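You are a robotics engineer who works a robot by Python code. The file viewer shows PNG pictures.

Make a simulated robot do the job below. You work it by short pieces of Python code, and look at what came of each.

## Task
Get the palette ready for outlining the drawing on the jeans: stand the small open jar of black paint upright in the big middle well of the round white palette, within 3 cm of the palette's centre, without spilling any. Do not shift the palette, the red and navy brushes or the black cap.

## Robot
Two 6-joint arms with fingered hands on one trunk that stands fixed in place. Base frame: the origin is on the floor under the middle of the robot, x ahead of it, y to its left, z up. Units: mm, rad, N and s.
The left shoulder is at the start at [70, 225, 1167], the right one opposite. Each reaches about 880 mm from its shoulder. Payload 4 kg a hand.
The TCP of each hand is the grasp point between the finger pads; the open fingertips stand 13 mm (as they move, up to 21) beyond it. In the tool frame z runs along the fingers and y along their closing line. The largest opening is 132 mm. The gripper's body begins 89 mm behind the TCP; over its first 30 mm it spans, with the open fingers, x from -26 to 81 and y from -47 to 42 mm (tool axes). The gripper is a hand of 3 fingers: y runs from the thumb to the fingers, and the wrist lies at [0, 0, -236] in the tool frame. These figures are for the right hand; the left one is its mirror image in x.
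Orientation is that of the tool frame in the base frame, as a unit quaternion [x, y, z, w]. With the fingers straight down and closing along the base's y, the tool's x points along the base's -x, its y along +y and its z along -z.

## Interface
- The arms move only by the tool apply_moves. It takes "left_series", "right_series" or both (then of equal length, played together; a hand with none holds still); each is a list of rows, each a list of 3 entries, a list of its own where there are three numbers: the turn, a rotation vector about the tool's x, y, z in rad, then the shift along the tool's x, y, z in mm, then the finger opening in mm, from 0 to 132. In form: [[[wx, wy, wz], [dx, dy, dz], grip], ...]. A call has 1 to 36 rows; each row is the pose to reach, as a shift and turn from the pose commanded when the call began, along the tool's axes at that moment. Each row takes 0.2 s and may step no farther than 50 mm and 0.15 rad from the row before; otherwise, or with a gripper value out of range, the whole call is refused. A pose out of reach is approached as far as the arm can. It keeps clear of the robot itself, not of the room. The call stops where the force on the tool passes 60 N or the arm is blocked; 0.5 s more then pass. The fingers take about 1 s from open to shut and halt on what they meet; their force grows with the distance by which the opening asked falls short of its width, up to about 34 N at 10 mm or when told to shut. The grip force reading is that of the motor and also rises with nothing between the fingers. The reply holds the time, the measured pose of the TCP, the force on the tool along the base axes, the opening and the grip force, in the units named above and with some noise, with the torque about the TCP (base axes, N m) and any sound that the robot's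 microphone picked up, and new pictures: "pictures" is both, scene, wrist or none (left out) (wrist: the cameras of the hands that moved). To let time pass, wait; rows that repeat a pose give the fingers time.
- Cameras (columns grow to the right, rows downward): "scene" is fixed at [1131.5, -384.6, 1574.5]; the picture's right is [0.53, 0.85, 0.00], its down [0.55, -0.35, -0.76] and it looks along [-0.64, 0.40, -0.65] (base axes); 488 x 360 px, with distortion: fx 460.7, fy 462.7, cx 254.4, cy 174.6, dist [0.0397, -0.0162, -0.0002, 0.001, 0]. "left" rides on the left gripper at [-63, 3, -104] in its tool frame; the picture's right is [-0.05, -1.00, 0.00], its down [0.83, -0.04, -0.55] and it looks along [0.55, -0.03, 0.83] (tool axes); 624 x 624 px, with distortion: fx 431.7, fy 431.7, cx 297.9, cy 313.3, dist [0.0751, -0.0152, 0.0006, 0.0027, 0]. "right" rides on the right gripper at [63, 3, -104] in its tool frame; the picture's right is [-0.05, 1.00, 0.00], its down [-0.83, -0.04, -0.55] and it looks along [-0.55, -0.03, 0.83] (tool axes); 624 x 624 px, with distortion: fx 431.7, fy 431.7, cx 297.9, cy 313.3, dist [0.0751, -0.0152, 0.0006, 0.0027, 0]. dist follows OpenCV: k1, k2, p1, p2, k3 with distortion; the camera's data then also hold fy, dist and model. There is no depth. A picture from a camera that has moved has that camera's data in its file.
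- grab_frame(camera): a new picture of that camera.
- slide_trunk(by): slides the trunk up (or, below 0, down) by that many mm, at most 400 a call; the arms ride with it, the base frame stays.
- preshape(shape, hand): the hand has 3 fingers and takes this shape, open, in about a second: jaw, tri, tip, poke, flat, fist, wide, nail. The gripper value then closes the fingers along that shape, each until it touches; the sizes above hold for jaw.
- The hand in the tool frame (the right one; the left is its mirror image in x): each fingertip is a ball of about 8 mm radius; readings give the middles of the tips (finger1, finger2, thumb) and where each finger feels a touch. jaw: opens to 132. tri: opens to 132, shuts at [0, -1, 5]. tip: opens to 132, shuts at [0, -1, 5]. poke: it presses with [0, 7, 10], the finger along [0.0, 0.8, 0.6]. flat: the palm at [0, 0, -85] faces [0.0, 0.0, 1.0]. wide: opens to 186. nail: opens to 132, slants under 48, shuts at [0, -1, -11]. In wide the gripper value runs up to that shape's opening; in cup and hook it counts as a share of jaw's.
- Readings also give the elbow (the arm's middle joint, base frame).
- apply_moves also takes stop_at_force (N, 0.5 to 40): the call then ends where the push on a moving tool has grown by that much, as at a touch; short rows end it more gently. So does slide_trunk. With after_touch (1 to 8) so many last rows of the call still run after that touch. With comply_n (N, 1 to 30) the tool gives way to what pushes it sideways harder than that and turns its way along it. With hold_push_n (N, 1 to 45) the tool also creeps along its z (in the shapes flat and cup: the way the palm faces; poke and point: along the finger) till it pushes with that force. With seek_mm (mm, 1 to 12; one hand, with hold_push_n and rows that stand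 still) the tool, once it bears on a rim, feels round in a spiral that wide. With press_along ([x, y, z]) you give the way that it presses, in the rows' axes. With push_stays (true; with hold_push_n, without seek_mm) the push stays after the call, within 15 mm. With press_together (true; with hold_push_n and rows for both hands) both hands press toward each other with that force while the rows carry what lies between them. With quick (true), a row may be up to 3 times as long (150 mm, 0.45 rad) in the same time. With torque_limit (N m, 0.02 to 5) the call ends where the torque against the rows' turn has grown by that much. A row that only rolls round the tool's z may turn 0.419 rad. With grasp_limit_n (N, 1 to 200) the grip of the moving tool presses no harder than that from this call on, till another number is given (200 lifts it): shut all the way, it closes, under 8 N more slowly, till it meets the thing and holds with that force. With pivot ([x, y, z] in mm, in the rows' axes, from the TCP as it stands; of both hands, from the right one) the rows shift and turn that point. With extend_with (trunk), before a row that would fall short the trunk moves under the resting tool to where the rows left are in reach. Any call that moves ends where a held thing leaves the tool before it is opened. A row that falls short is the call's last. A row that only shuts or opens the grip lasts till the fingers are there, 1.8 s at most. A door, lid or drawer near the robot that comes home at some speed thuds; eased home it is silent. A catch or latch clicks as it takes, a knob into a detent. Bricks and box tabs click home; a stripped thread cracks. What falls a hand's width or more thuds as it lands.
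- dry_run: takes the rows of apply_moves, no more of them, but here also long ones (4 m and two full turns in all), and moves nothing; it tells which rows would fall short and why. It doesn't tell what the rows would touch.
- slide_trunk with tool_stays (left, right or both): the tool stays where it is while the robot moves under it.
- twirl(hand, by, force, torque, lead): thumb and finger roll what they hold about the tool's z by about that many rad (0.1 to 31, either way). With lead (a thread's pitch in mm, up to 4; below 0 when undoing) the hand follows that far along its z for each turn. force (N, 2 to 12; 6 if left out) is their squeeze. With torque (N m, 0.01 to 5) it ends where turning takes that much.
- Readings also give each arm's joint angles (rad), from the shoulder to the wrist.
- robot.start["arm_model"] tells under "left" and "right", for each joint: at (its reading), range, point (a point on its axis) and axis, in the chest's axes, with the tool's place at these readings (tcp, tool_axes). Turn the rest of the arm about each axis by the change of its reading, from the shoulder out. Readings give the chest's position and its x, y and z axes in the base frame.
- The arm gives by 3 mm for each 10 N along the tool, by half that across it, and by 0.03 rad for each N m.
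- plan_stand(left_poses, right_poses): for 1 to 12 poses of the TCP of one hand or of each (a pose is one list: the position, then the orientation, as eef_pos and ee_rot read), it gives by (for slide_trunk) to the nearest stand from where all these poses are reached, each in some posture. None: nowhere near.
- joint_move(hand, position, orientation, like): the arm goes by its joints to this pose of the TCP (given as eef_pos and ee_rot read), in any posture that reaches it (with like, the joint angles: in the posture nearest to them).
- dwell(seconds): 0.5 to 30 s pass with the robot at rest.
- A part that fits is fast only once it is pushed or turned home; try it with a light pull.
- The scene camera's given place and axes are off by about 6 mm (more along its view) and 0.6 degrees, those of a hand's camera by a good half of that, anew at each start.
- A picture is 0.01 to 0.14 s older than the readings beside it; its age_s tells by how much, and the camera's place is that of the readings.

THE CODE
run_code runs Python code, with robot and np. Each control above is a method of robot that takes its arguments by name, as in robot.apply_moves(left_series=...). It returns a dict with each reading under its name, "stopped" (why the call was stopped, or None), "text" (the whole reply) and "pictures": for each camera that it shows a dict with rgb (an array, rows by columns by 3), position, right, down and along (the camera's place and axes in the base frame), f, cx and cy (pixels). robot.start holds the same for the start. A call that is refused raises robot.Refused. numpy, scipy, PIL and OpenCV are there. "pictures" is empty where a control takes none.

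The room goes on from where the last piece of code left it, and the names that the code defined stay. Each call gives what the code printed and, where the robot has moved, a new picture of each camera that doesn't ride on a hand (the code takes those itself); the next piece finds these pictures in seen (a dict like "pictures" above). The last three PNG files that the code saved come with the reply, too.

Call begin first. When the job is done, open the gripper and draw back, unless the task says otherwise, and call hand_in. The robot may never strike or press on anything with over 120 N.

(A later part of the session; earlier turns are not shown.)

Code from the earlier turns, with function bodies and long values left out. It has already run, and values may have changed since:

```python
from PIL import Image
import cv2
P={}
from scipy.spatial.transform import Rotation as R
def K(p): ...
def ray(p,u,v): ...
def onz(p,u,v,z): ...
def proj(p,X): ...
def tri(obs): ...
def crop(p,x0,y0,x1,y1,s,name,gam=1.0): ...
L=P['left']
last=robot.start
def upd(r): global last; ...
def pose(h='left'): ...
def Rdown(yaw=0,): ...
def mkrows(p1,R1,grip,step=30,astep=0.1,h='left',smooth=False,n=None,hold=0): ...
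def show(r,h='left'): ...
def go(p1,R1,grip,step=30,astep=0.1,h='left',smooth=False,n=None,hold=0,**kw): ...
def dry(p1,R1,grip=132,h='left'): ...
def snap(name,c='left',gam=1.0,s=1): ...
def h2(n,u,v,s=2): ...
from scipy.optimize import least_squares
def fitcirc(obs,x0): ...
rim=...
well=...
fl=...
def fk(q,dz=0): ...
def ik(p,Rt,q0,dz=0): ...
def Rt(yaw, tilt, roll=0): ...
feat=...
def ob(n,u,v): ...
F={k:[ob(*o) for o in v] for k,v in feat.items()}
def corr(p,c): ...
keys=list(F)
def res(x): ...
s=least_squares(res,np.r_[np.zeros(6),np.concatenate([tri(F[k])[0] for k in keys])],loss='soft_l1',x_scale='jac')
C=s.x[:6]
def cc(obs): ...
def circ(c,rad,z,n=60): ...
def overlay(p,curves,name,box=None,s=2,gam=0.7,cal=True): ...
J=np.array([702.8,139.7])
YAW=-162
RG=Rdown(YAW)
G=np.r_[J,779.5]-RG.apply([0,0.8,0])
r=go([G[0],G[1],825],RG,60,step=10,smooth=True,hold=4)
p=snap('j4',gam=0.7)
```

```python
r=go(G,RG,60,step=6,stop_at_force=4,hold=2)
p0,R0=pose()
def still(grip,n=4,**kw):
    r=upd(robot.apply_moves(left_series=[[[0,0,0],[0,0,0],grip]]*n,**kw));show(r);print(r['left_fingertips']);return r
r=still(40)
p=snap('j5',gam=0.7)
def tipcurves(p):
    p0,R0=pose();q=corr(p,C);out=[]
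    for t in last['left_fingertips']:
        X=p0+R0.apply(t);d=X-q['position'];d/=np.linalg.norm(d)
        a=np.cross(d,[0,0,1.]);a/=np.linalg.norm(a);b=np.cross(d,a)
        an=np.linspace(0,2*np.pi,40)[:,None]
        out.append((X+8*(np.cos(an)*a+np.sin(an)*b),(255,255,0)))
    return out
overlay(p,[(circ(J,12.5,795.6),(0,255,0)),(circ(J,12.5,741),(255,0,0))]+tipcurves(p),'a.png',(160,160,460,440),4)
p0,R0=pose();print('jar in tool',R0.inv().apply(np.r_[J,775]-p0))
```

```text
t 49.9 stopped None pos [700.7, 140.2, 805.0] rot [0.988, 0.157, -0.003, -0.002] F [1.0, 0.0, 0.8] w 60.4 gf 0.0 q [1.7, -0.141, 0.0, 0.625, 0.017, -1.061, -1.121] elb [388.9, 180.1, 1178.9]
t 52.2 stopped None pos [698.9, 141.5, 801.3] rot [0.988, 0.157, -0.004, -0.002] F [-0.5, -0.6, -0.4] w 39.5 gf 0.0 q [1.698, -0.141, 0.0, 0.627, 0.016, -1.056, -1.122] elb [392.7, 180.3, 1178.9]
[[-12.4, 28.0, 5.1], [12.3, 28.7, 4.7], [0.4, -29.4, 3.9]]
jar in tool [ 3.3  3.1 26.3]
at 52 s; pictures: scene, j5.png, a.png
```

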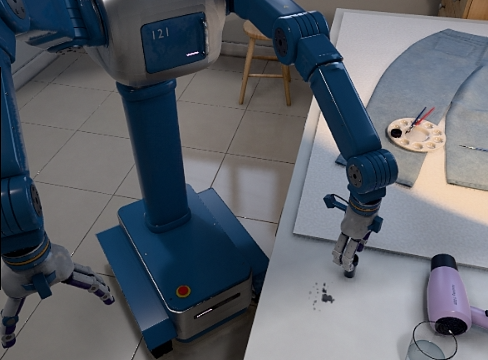

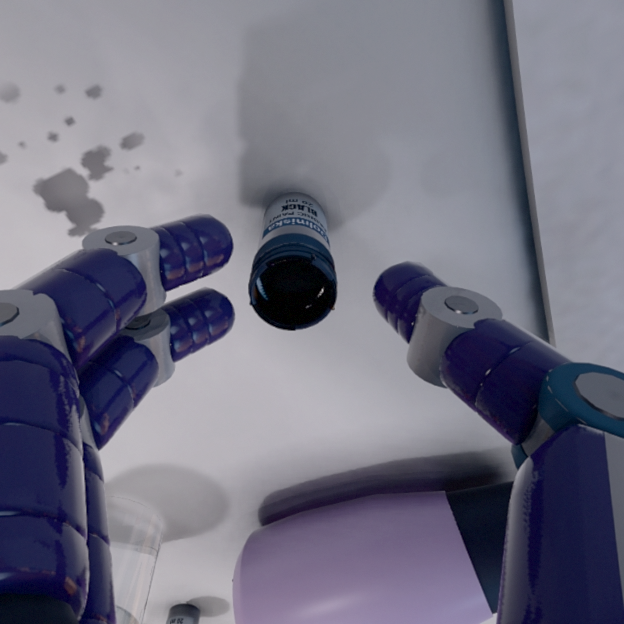

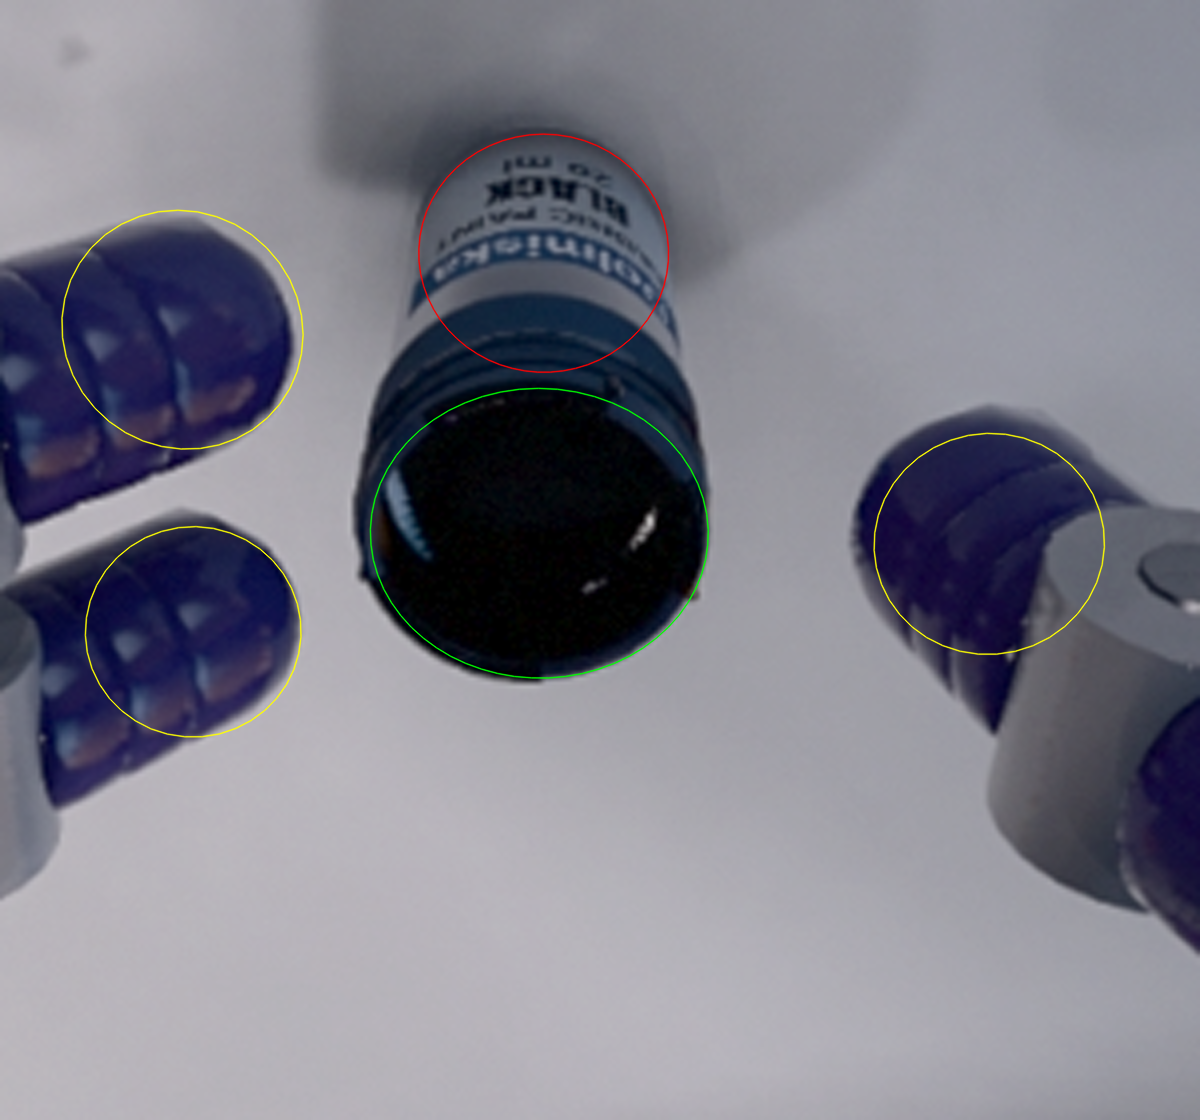

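```python
print(last['text'])
dry(G,RG,50)
print(robot.plan_stand(left_poses=[list(G)+RG.as_quat().tolist(),[G[0],G[1],850]+RG.as_quat().tolist()])['text'])
```

```text
clock: 52.2
left_eef_pos: [698.9, 141.5, 801.3]
left_ee_rot: [0.988, 0.157, -0.004, -0.002]
left_wrist_force: [-0.5, -0.6, -0.4]
left_mean force: [-0.14, -0.06, 0.04]
left_torque: [0.0, 0.0, -0.05]
left_width: 39.5
left_grip_force: 0.0
left_shape: jaw
left_fingertips: [[-12.4, 28.0, 5.1], [12.3, 28.7, 4.7], [0.4, -29.4, 3.9]]
left_joint angles: [1.698, -0.141, 0.0, 0.627, 0.016, -1.056, -1.122]
left_elbow: [392.7, 180.3, 1178.9]
right_eef_pos: [627.3, -421.5, 938.1]
right_ee_rot: [-0.009, 1.0, 0.005, 0.002]
right_wrist_force: [0.4, 0.3, 0.9]
right_mean force: [0.15, -0.04, 0.07]
right_torque: [0.01, 0.02, -0.02]
right_width: 131.8
right_grip_force: 0.2
right_shape: jaw
right_fingertips: [[11.8, 74.0, 4.7], [-11.7, 74.0, 5.4], [-0.7, -75.2, 4.3]]
right_joint angles: [2.224, 0.429, 0.0, 1.154, -0.279, -1.025, -1.792]
right_elbow: [319.9, -358.5, 1321.1]
left joints allow a turn about the tool's z of: [1.745, -4.014]
trunk travel left (down, up): [-700.0, 140.0]
chest position: [23.0, -0.4, 1167.4]
chest axes: [[0.9998, 0.0, -0.0194], [0.0, 1.0, 0.0], [0.0194, 0.0, 0.9998]]
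left hand would fall short: row 1 (row 1: the arm is stretched; short by 18.0 mm and 0.0 rad; the last pose is in reach with the trunk moved by -50.0 mm; with extend_with the robot looks for a place from which the rows are in reach)
left fingertips at the last pose, as now bent (base frame): [[702.0, 109.0, 776.0], [725.0, 117.0, 777.0], [696.0, 167.0, 777.0]]
by: None
at 52 s; pictures: scene
```

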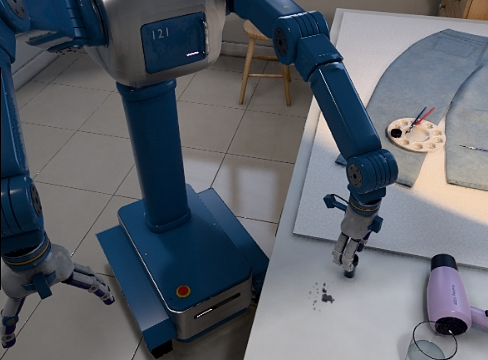

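```python
r=still(60,3)
r=go([698,141,845],RG,60,step=10,hold=2)
r=upd(robot.slide_trunk(by=-65,tool_stays='left'));show(r);print(r['right_eef_pos'],r['chest position'])
dry(G,RG,60)
r=go([G[0],G[1],822],RG,60,step=8,hold=4)
dry(G,RG,60)
```

```text
t 53.4 stopped None pos [699.0, 141.3, 801.1] rot [0.988, 0.157, -0.004, -0.001] F [0.5, -0.5, -0.5] w 59.3 gf 0.1 q [1.691, -0.141, 0.0, 0.616, 0.016, -1.063, -1.121] elb [391.7, 181.7, 1175.3]
[[-11.8, 37.2, 4.3], [11.9, 36.8, 5.3], [-0.2, -39.1, 3.7]]
t 55.6 stopped None pos [698.7, 139.3, 846.7] rot [0.987, 0.159, 0.005, 0.001] F [0.1, 0.3, -0.4] w 59.4 gf 0.1 q [1.841, -0.15, 0.0, 0.775, 0.042, -1.035, -1.127] elb [384.9, 177.7, 1223.0]
t 57.3 stopped None pos [698.3, 140.2, 847.7] rot [0.988, 0.154, 0.008, 0.001] F [-0.4, 0.7, -0.3] w 59.4 gf 0.2 q [1.979, -0.154, 0.0, 0.834, 0.061, -1.108, -1.143] elb [372.9, 175.5, 1200.7]
[626.1, -420.9, 873.5] [21.1, 0.1, 1102.4]
every row is in reach
left fingertips at the last pose, as now bent (base frame): [[704.0, 101.0, 774.0], [726.0, 109.0, 774.0], [691.0, 177.0, 774.0]]
t 59.7 stopped None pos [702.3, 140.5, 820.6] rot [0.988, 0.158, -0.001, -0.002] F [0.2, -0.6, -0.1] w 59.4 gf 0.0 q [1.888, -0.148, 0.0, 0.738, 0.045, -1.129, -1.131] elb [380.9, 176.2, 1174.8]
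every row is in reach
left fingertips at the last pose, as now bent (base frame): [[704.0, 101.0, 775.0], [727.0, 108.0, 775.0], [691.0, 177.0, 776.0]]
at 60 s; pictures: scene
```

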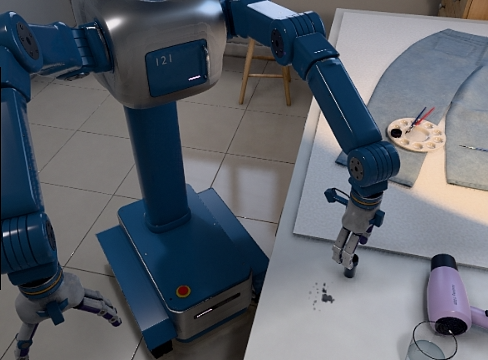

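```python
r=go(G,RG,60,step=6,stop_at_force=4,hold=3)
r=still(42)
p=snap('j6',gam=0.7)
overlay(p,[(circ(J,12.5,795.6),(0,255,0)),(circ(J,12.5,741),(255,0,0)),(circ(J,12.5,775),(0,255,255))]+tipcurves(p),'a.png',(160,180,460,460),4)
p0,R0=pose();print('jar in tool',R0.inv().apply(np.r_[J,775]-p0))
```

```text
t 62.6 stopped None pos [703.7, 139.0, 781.0] rot [0.987, 0.159, -0.004, 0.001] F [-0.1, -0.7, -0.1] w 59.4 gf 0.1 q [1.775, -0.143, 0.0, 0.642, 0.035, -1.119, -1.127] elb [390.4, 180.0, 1135.1]
t 64.2 stopped None pos [703.8, 139.2, 779.7] rot [0.987, 0.159, -0.003, 0.001] F [-0.2, -0.2, -0.5] w 41.6 gf 0.0 q [1.782, -0.143, 0.0, 0.654, 0.037, -1.112, -1.129] elb [389.2, 177.7, 1138.9]
[[-12.1, 28.7, 4.8], [11.7, 29.0, 5.3], [0.0, -29.7, 3.5]]
jar in tool [-0.8 -0.8  4.7]
at 64 s; pictures: scene, j6.png, a.png
```

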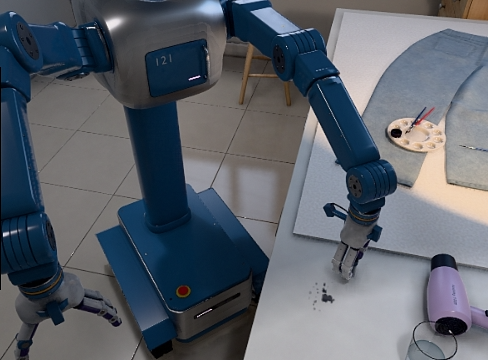

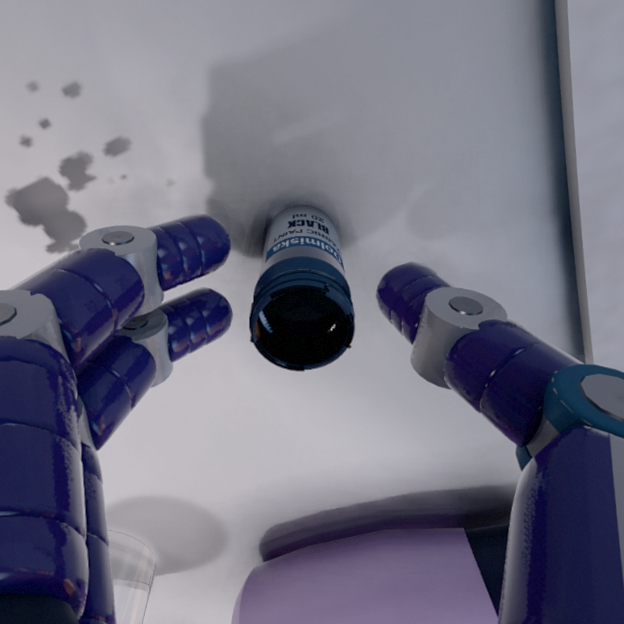

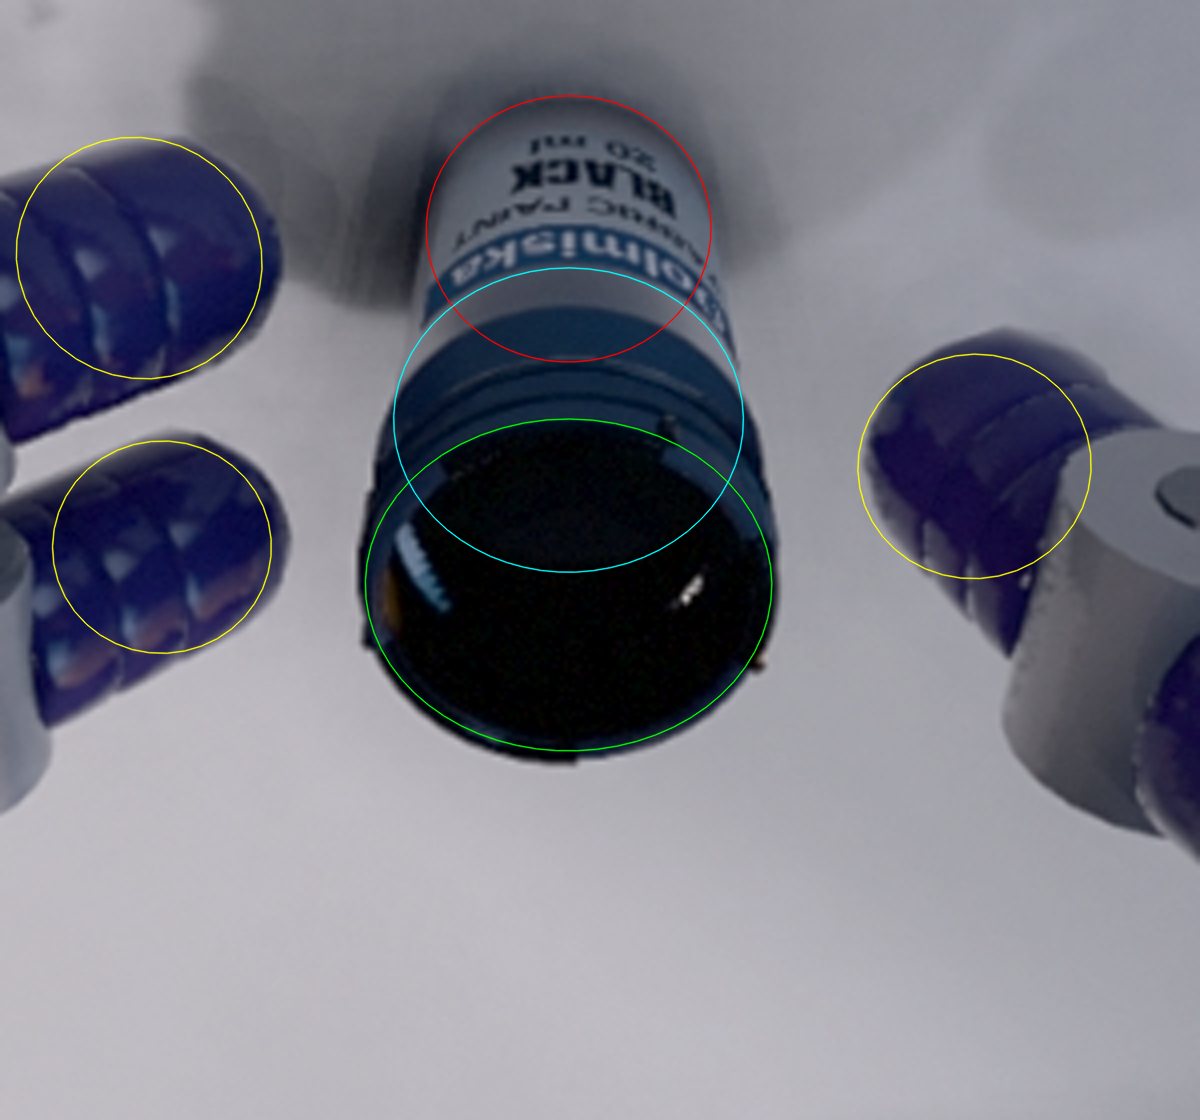

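```python
r=upd(robot.apply_moves(left_series=[[[0,0,0],[-0.5,-2.0,0],42]]*4));show(r)
p0,R0=pose();print('jar in tool',R0.inv().apply(np.r_[J,775]-p0))
r=still(31,3)
p=snap('j7',gam=0.7)
p0,R0=pose();print('jar in tool',R0.inv().apply(np.r_[J,775]-p0))
overlay(p,[(circ(J,12.5,795.6),(0,255,0)),(circ(J,12.5,741),(255,0,0)),(circ(J,12.5,775),(0,255,255))]+tipcurves(p),'a.png',(160,180,460,460),4)
```

```text
t 65.1 stopped None pos [702.3, 141.5, 780.1] rot [0.987, 0.159, -0.003, 0.002] F [-0.2, -0.5, 0.7] w 41.6 gf 0.1 q [1.794, -0.141, 0.0, 0.679, 0.038, -1.098, -1.133] elb [388.6, 180.4, 1142.5]
jar in tool [-0.1  1.9  5.1]
t 66.3 stopped None pos [702.2, 141.5, 779.8] rot [0.987, 0.159, -0.003, 0.001] F [-0.2, -0.5, 0.4] w 29.8 gf 0.0 q [1.794, -0.141, 0.0, 0.679, 0.038, -1.098, -1.133] elb [388.6, 180.4, 1142.5]
[[-11.4, 22.8, 6.5], [12.2, 23.1, 5.5], [0.3, -24.0, 3.2]]
jar in tool [0.  1.9 4.8]
at 66 s; pictures: scene, j7.png, a.png
```

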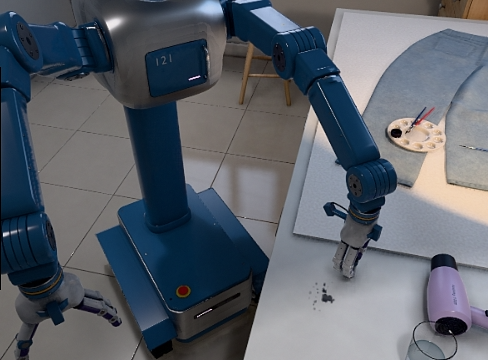

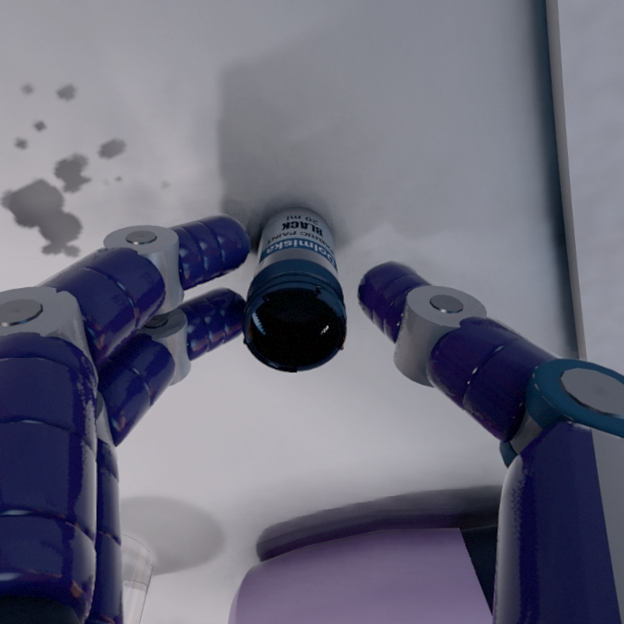

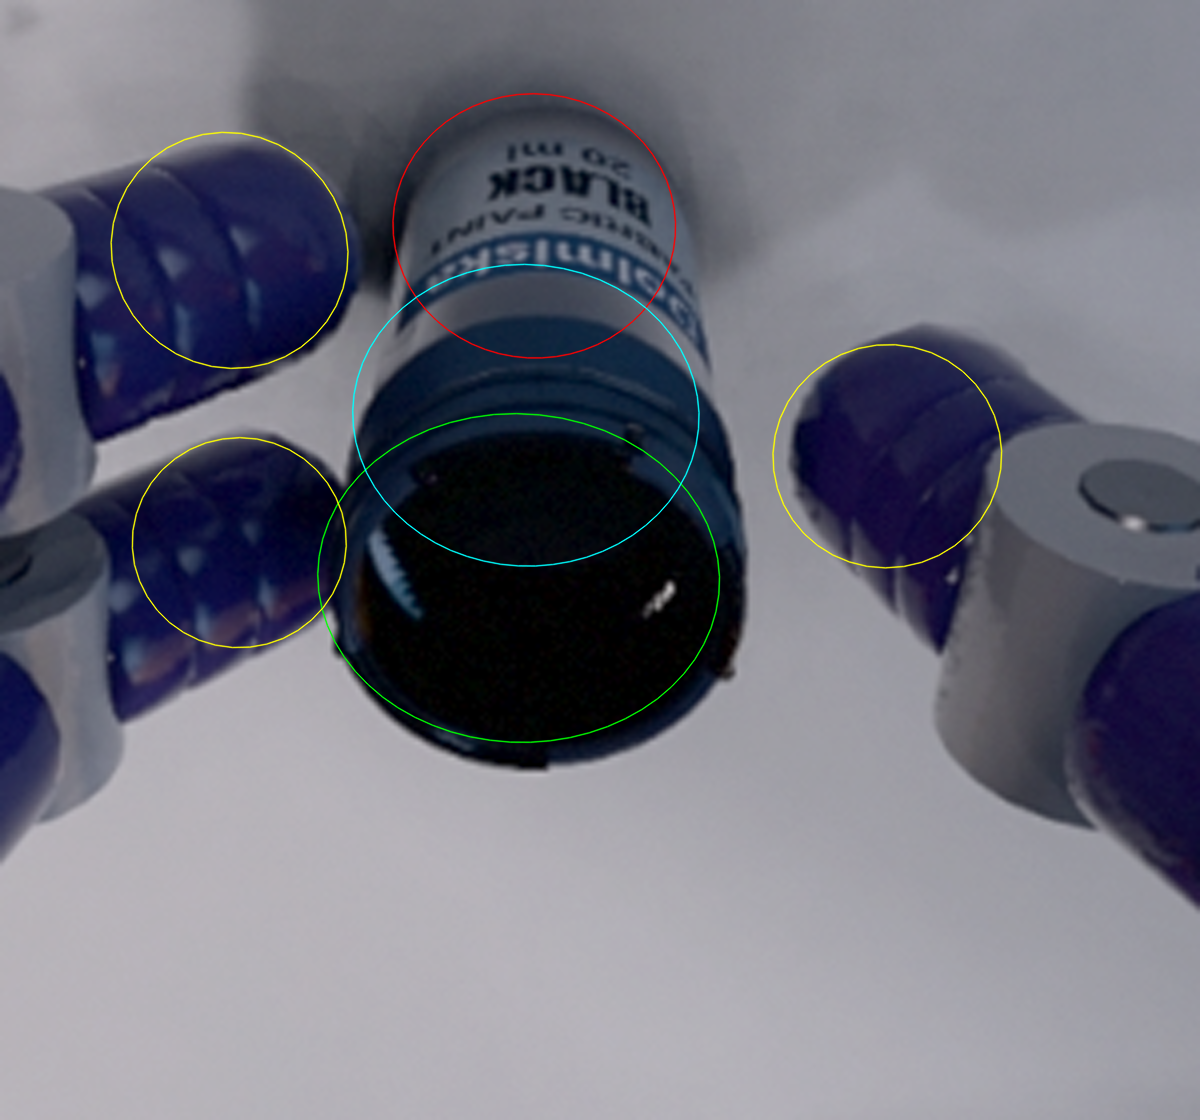

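```python
r=still(0,4,grasp_limit_n=7)
print(r['text'])
p=snap('j8',gam=0.7)
overlay(p,[(circ(J,12.5,795.6),(0,255,0)),(circ(J,12.5,741),(255,0,0))]+tipcurves(p),'a.png',(160,180,460,460),4)
```

```text
t 67.8 stopped None pos [702.2, 141.6, 779.8] rot [0.987, 0.159, -0.003, 0.001] F [1.0, -1.1, -0.7] w 16.0 gf 6.3 q [1.794, -0.141, 0.0, 0.679, 0.038, -1.098, -1.133] elb [388.6, 180.4, 1142.5]
[[-12.5, 16.2, 4.8], [12.1, 15.8, 5.5], [0.1, -17.9, 3.3]]
clock: 67.8
left_eef_pos: [702.2, 141.6, 779.8]
left_ee_rot: [0.987, 0.159, -0.003, 0.001]
left_wrist_force: [1.0, -1.1, -0.7]
left_mean force: [0.15, -0.07, 0.11]
left_torque: [-0.01, 0.02, 0.02]
left_width: 16.0
left_grip_force: 6.3
left_shape: jaw
left_fingertips: [[-12.5, 16.2, 4.8], [12.1, 15.8, 5.5], [0.1, -17.9, 3.3]]
left_touch: [[-7.9, 10.2, 4.9], [7.3, 12.7, 5.0], [0.6, -10.5, 3.8]]
left_joint angles: [1.794, -0.141, 0.0, 0.679, 0.038, -1.098, -1.133]
left_elbow: [388.6, 180.4, 1142.5]
right_eef_pos: [626.3, -420.9, 873.0]
right_ee_rot: [-0.009, 1.0, 0.005, 0.002]
right_wrist_force: [-0.8, 0.5, 0.4]
right_mean force: [0.16, -0.18, 0.02]
right_torque: [-0.01, -0.04, -0.01]
right_width: 131.8
right_grip_force: 0.0
right_shape: jaw
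right_fingertips: [[11.8, 74.0, 4.7], [-11.7, 74.0, 5.4], [-0.7, -75.2, 4.3]]
right_joint angles: [2.22, 0.428, 0.0, 1.148, -0.278, -1.026, -1.792]
right_elbow: [321.2, -359.2, 1257.1]
left joints allow a turn about the tool's z of: [1.745, -4.014]
trunk travel left (down, up): [-635.0, 205.0]
chest position: [21.4, 0.1, 1102.4]
chest axes: [[0.9998, 0.0, -0.0193], [0.0, 1.0, 0.0], [0.0193, 0.0, 0.9998]]
at 68 s; pictures: scene, j8.png, a.png
```

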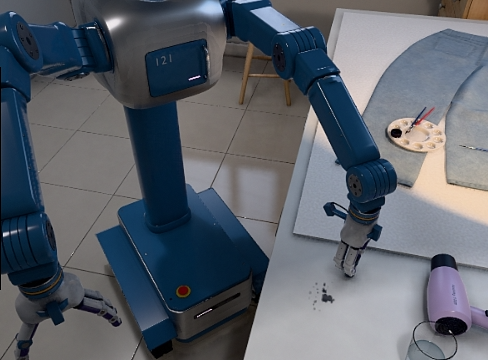

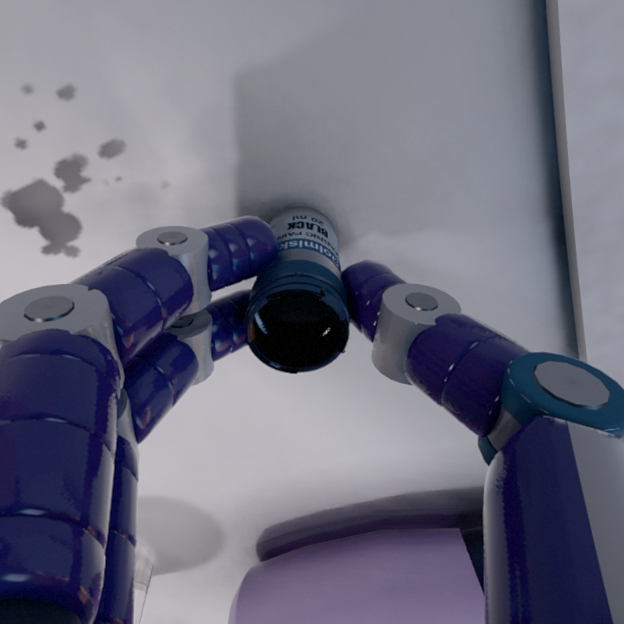

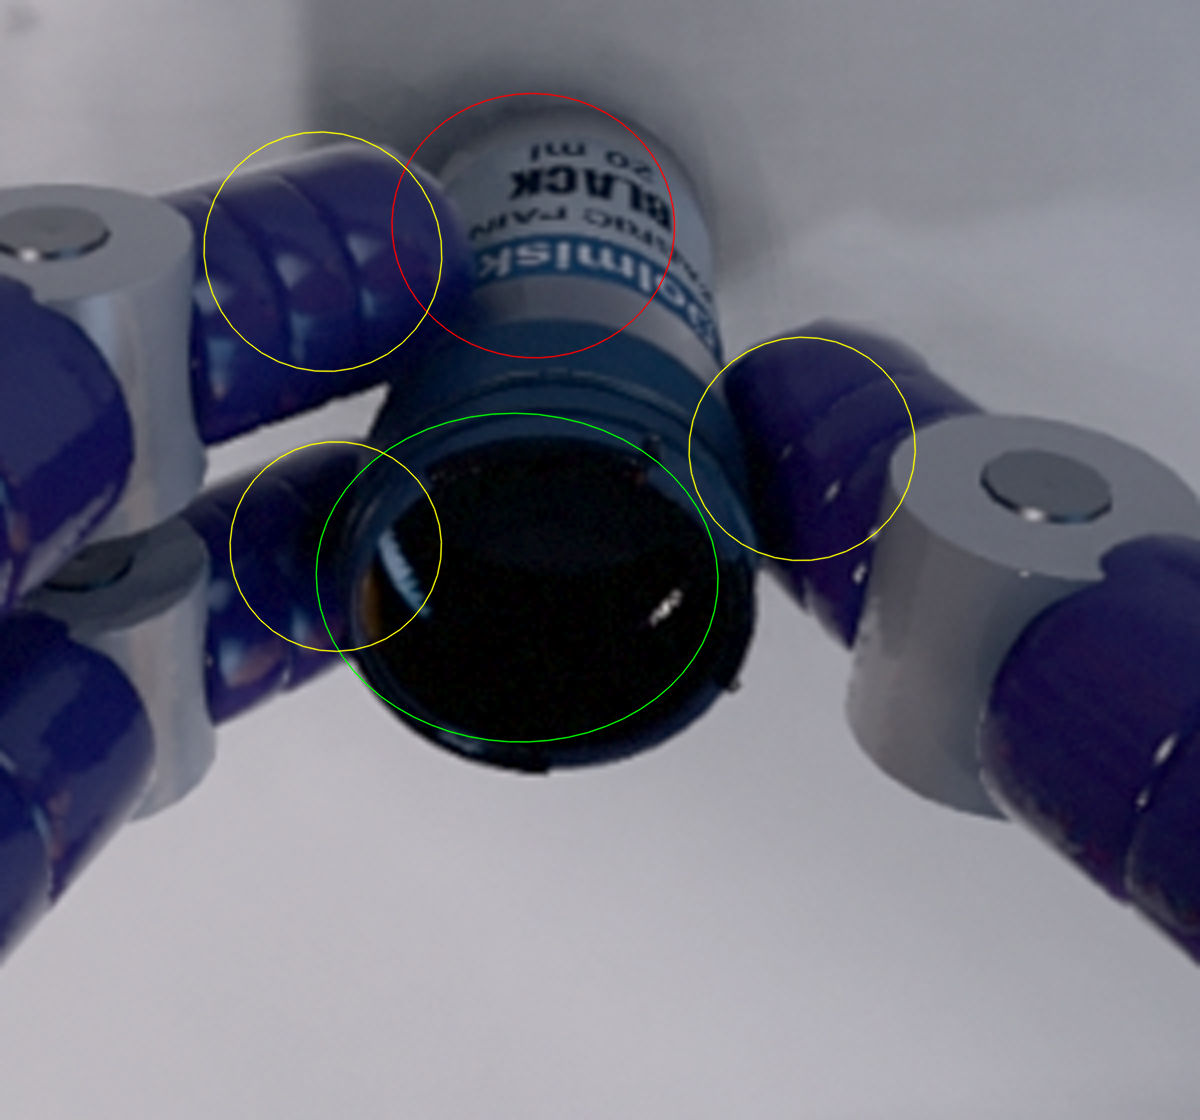

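```python
def rel(d,n,grip=0,hold=2,**kw):
    # base-frame shift, eased, with no turn
    p0,R0=pose();dt=R0.inv().apply(np.array(d,float))
    ts=list((1-np.cos(np.pi*np.arange(1,n+1)/n))/2)+[1.]*hold
    r=upd(robot.apply_moves(left_series=[[[0,0,0],(dt*t).tolist(),grip] for t in ts],**kw));show(r)
    for l in r['text'].split('\n'):
        if not (l.startswith('left_') or l.startswith('right_') or l.startswith('chest') or l.startswith('clock') or l.startswith('trunk') or l.startswith('left joints')): print('  !',l)
    print('  touch',r.get('left_touch'),'meanF',r.get('left_mean force'))
    return r
r=rel([0,0,12],6,hold=4)
p=snap('j9',gam=0.7)
crop(p,160,180,460,460,4,'a.png',0.7)
```

```text
t 69.9 stopped None pos [701.7, 142.1, 790.8] rot [0.987, 0.159, -0.003, 0.001] F [-0.9, 0.6, -0.8] w 15.8 gf 7.1 q [1.82, -0.141, 0.0, 0.696, 0.042, -1.107, -1.134] elb [387.7, 178.7, 1154.7]
  touch [[-7.8, 9.6, 4.5], [8.1, 10.8, 4.9], [0.2, -9.7, 3.7]] meanF [0.09, 0.27, -0.11]
at 70 s; pictures: scene, j9.png, a.png
```

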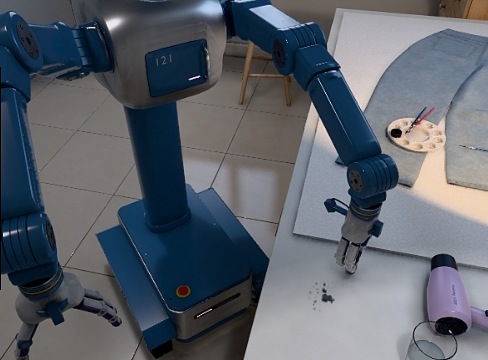

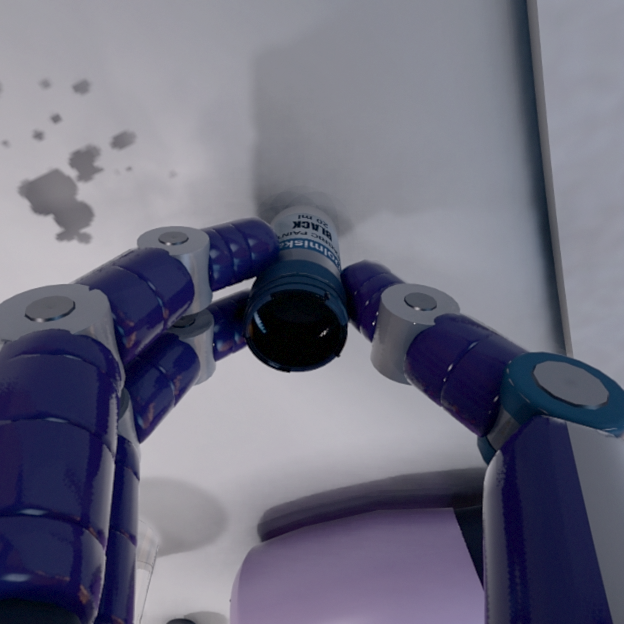

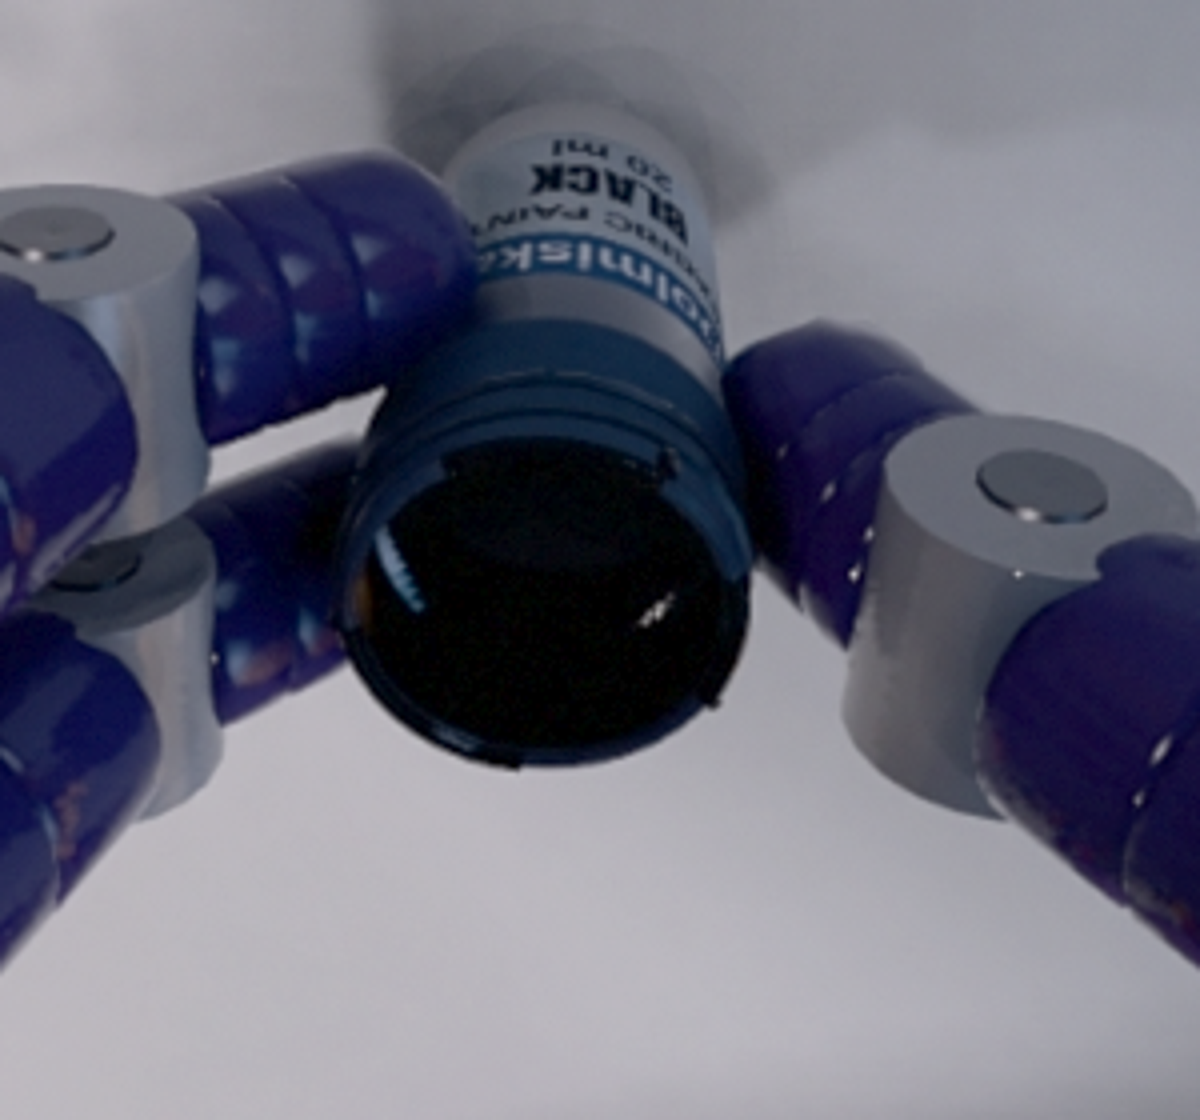

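```python
r=upd(robot.dwell(seconds=4));show(r);print(r.get('left_touch'),r.get('left_mean force'),r['left_fingertips'])
p=snap('j10',gam=0.7)
def side(names,box=(220,190,380,390),s=3,name='a.png'):
    x0,y0,x1,y1=box
    a=np.concatenate([P[n]['rgb'][y0:y1,x0:x1] for n in names],1)
    a=(255*(a/255.)**0.65).astype(np.uint8)
    Image.fromarray(cv2.resize(a,None,fx=s,fy=s,interpolation=cv2.INTER_CUBIC)).save(name)
side(['j8','j9','j10'])
```

```text
t 73.9 stopped None pos [701.8, 142.2, 790.7] rot [0.987, 0.159, -0.003, 0.001] F [0.5, 0.1, 0.2] w 15.8 gf 7.1 q [1.82, -0.141, 0.0, 0.696, 0.042, -1.107, -1.134] elb [387.7, 178.7, 1154.7]
[[-8.3, 9.4, 4.6], [8.5, 11.4, 4.9], [0.6, -9.7, 4.0]] [0.06, 0.06, -0.32] [[-12.3, 14.7, 5.4], [12.1, 15.8, 5.5], [-0.4, -17.0, 3.7]]
at 74 s; pictures: scene, j10.png, a.png
```

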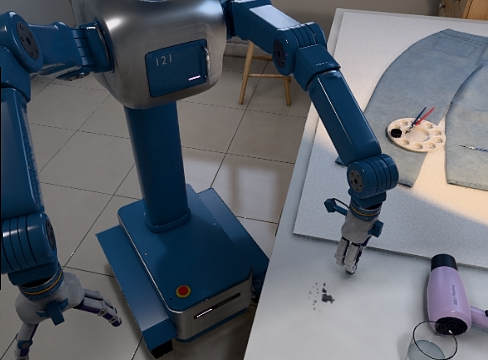

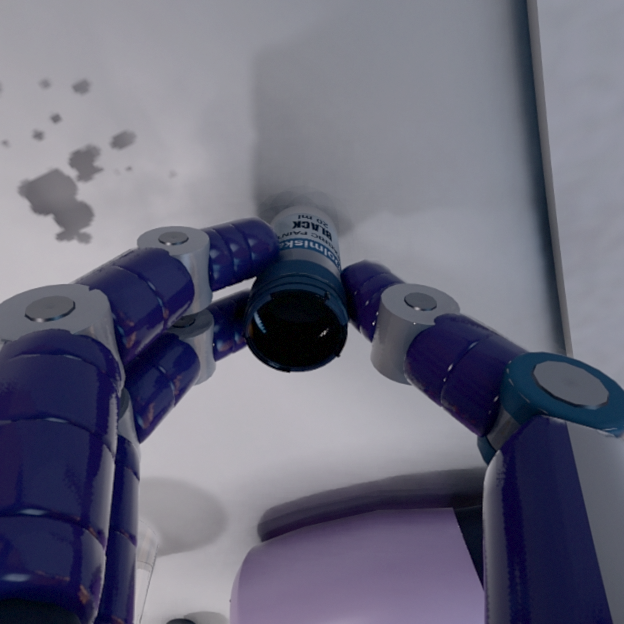

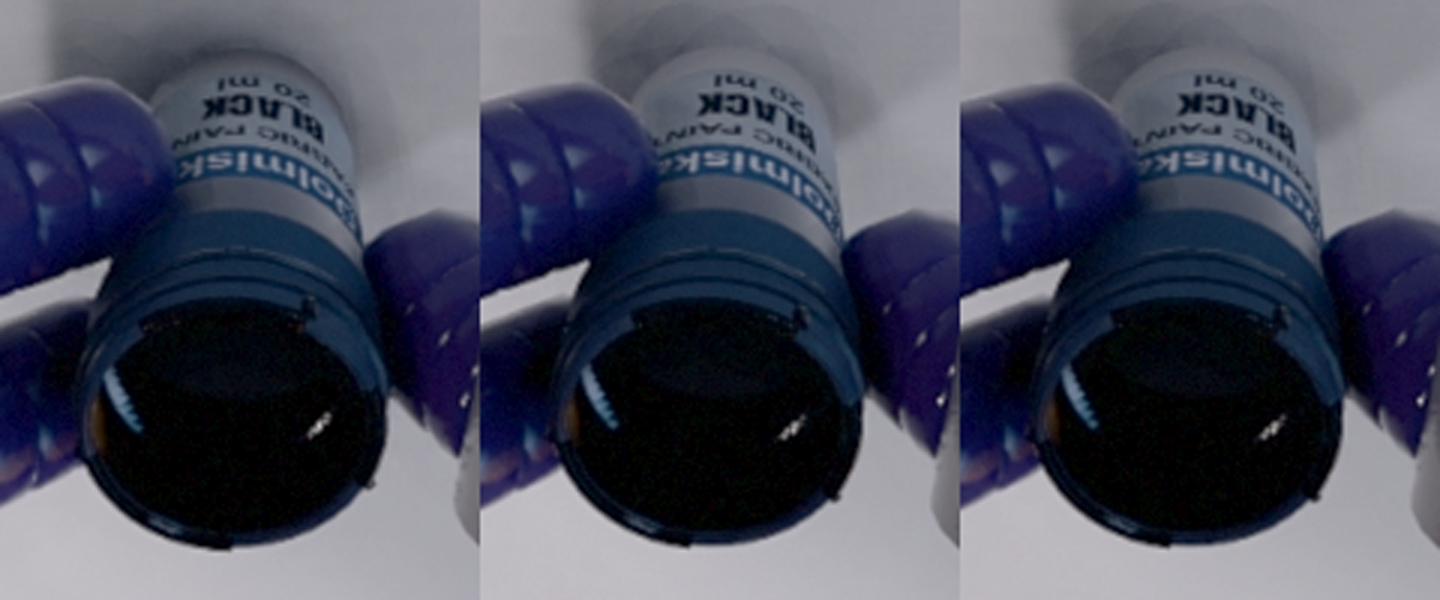

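```python
r=rel([-5,5,35],10)
p0,R0=pose()
dry([590,350,825],R0,0)
r=rel(np.array([590,350,825])-p0,30)
p=snap('j11',gam=0.7)
side(['j8','j10','j11'])
```

```text
t 76.4 stopped None pos [696.9, 145.4, 826.0] rot [0.987, 0.159, 0.002, 0.001] F [0.2, 0.0, -0.3] w 16.0 gf 7.1 q [1.941, -0.14, 0.0, 0.826, 0.054, -1.089, -1.145] elb [379.7, 179.5, 1190.0]
  touch [[-7.9, 10.0, 5.3], [8.4, 11.7, 3.8], [-0.2, -11.4, 3.6]] meanF [0.04, -0.07, 0.07]
every row is in reach
left fingertips at the last pose, as now bent (base frame): [[584.0, 333.0, 820.0], [606.0, 341.0, 820.0], [585.0, 369.0, 821.0]]
t 82.9 stopped None pos [589.5, 350.2, 824.9] rot [0.988, 0.157, 0.002, 0.002] F [0.1, -0.3, -0.9] w 16.2 gf 6.8 q [2.267, 0.337, 0.0, 1.468, -0.291, -0.77, -1.312] elb [322.9, 334.2, 1274.3]
  touch [[-8.2, 9.4, 5.0], [8.4, 10.9, 5.0], [-0.3, -10.7, 4.4]] meanF [-0.21, 0.47, -0.6]
at 83 s; pictures: scene, j11.png, a.png
```

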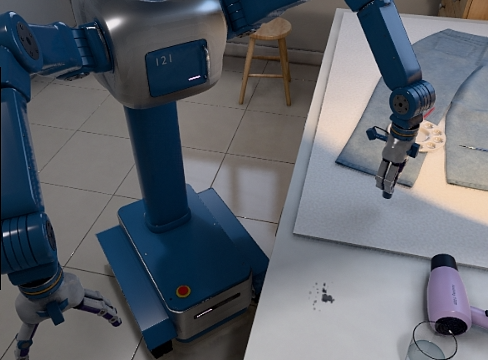

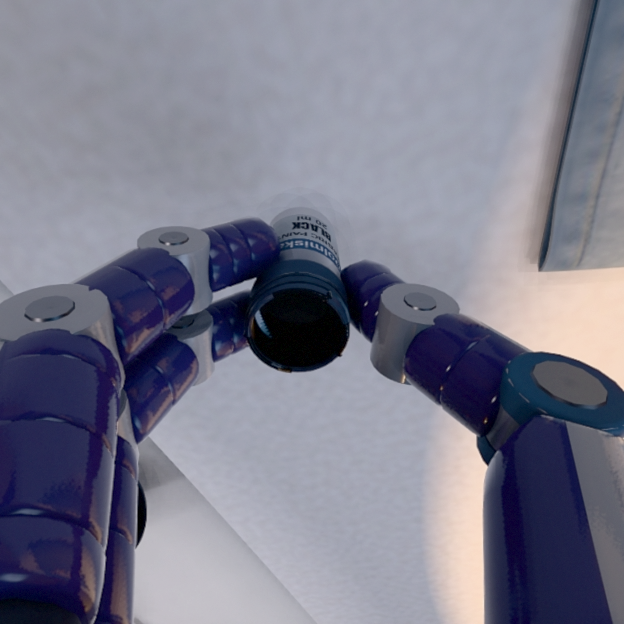

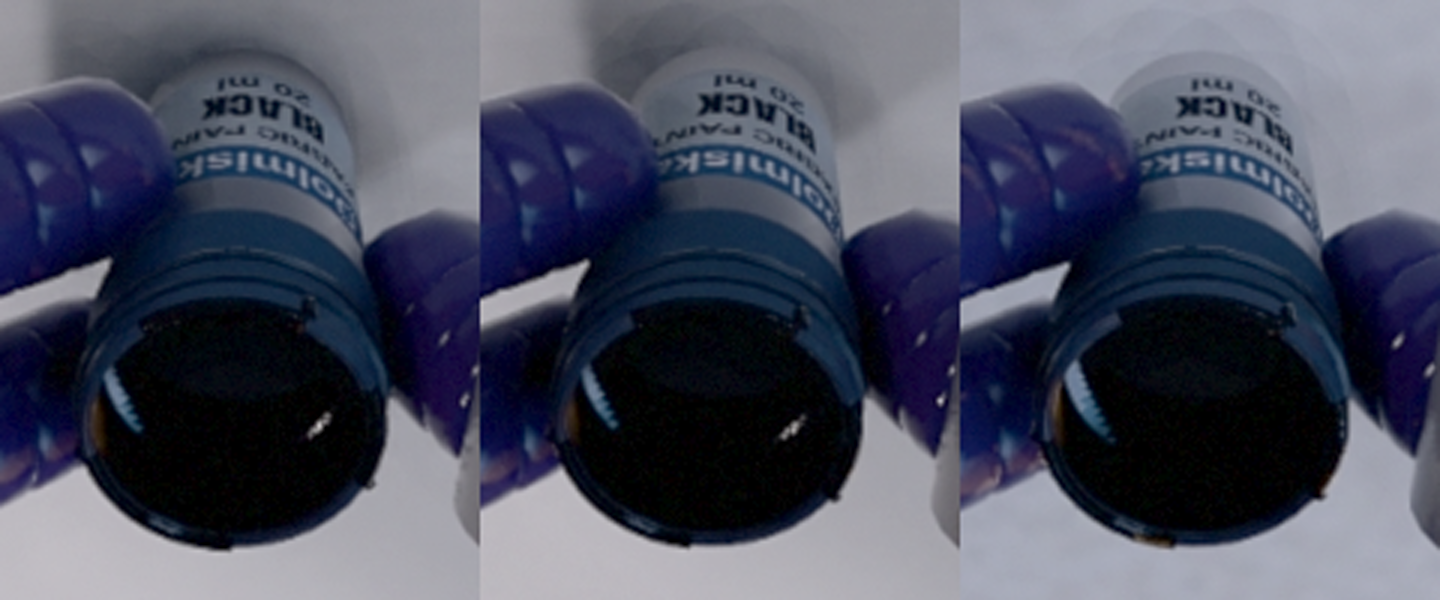

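```python
r=upd(robot.slide_trunk(by=75,tool_stays='left'));show(r);print(r['chest position'],r.get('left_touch'))
PC=np.array([424.0,636.1]);nrm=np.array([0.949,0.315])
T=PC+5.5*nrm
p0,R0=pose()
TT=np.r_[T,835]-R0.apply([0,1.0,0]);print(TT)
dry(TT,R0,0);dry(TT-[0,0,42],R0,0)
q=np.array(last['left_joint angles'])
for pp in (TT,TT-[0,0,40],TT+[0,0,40]):
    q,e,m=ik(pp,R0,q);print(pp,q.round(2).tolist(),round(e,1),round(m,2))
p=snap('j12',gam=0.7)
side(['j8','j11','j12'])
```

```text
t 84.8 stopped None pos [590.0, 351.4, 824.5] rot [0.988, 0.156, 0.002, 0.003] F [0.3, 0.7, -1.1] w 16.2 gf 7.3 q [2.1, 0.326, 0.0, 1.422, -0.25, -0.646, -1.346] elb [348.0, 328.4, 1302.3]
[21.6, 0.9, 1173.4] [[-8.1, 9.7, 5.8], [7.8, 11.6, 4.7], [0.4, -11.0, 4.3]]
[428.9 638.8 835. ]
every row is in reach
left fingertips at the last pose, as now bent (base frame): [[421.0, 620.0, 829.0], [444.0, 627.0, 830.0], [422.0, 654.0, 830.0]]
every row is in reach
left fingertips at the last pose, as now bent (base frame): [[421.0, 620.0, 787.0], [444.0, 627.0, 788.0], [423.0, 654.0, 788.0]]
[428.9 638.8 835. ] [2.52, 1.29, 0.0, 1.32, -1.13, -1.02, -1.55] 0.0 0.44
[428.9 638.8 795. ] [2.29, 1.19, 0.0, 1.27, -0.91, -0.85, -1.64] 0.0 0.68
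[428.9 638.8 875. ] [2.77, 1.4, 0.0, 1.35, -1.31, -1.22, -1.49] 0.0 0.2
at 85 s; pictures: scene, j12.png, a.png
```

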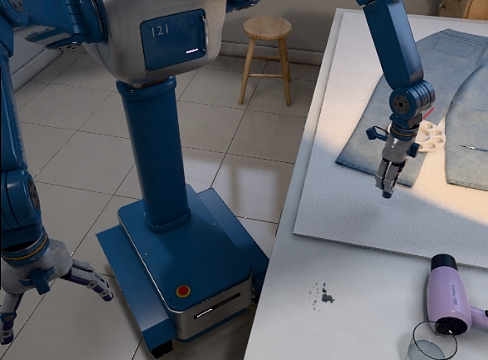

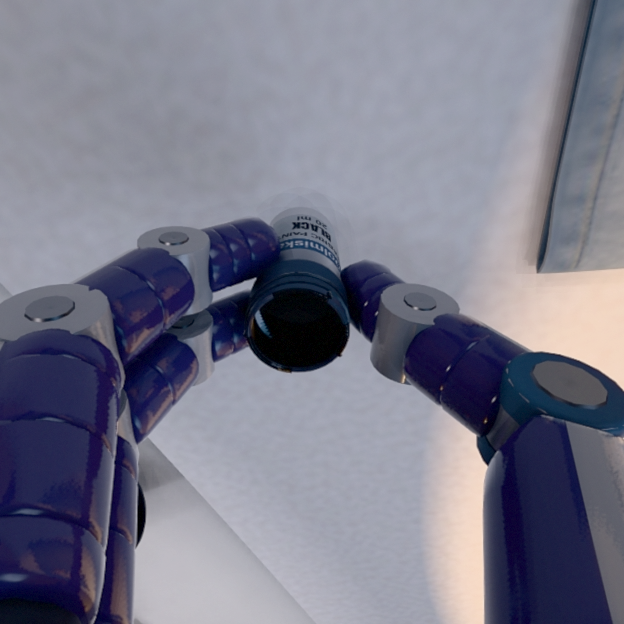

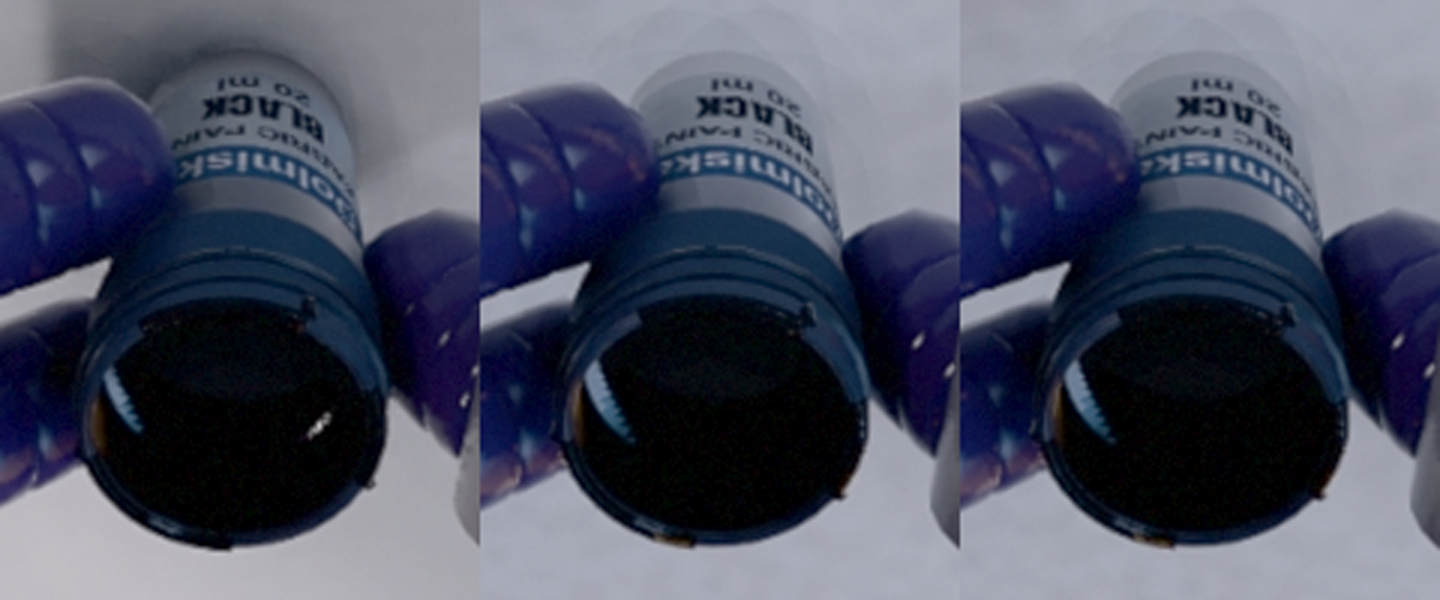

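```python
p0,R0=pose()
r=rel(np.array([490,540,838])-p0,28)
p0,R0=pose()
r=rel(TT-p0,22,hold=4)
p=snap('k1',gam=0.8)
def palc(): return [(circ(PC,41.4,766),(0,255,0)),(circ(PC,30.5,759),(0,255,255)),(circ(PC,85,764),(0,255,0)),(circ(T,12.5,759),(255,0,0)),(np.array([[411.1,613.1,770.3],[395.8,658.8,769.3]]),(255,255,0))]
overlay(p,palc(),'a.png',None,2,0.8)
```

```text
t 90.8 stopped None pos [488.2, 540.0, 837.7] rot [0.987, 0.158, 0.002, 0.004] F [-0.2, -0.4, -1.4] w 16.2 gf 7.3 q [2.342, 0.962, 0.0, 1.466, -0.869, -0.813, -1.379] elb [221.1, 487.7, 1283.9]
  touch [[-8.9, 10.1, 5.4], [7.7, 10.8, 5.1], [-0.9, -11.2, 3.7]] meanF [0.05, -0.24, -0.24]
t 96.1 stopped None pos [427.8, 639.4, 835.1] rot [0.988, 0.157, 0.0, 0.007] F [-0.4, -1.0, -0.5] w 16.3 gf 6.8 q [2.496, 1.272, 0.0, 1.3, -1.08, -1.012, -1.571] elb [151.7, 532.5, 1229.8]
  touch [[-8.4, 10.0, 4.4], [7.7, 10.8, 5.3], [0.3, -10.0, 3.6]] meanF [-0.19, -0.01, -0.03]
at 96 s; pictures: scene, k1.png, a.png
```

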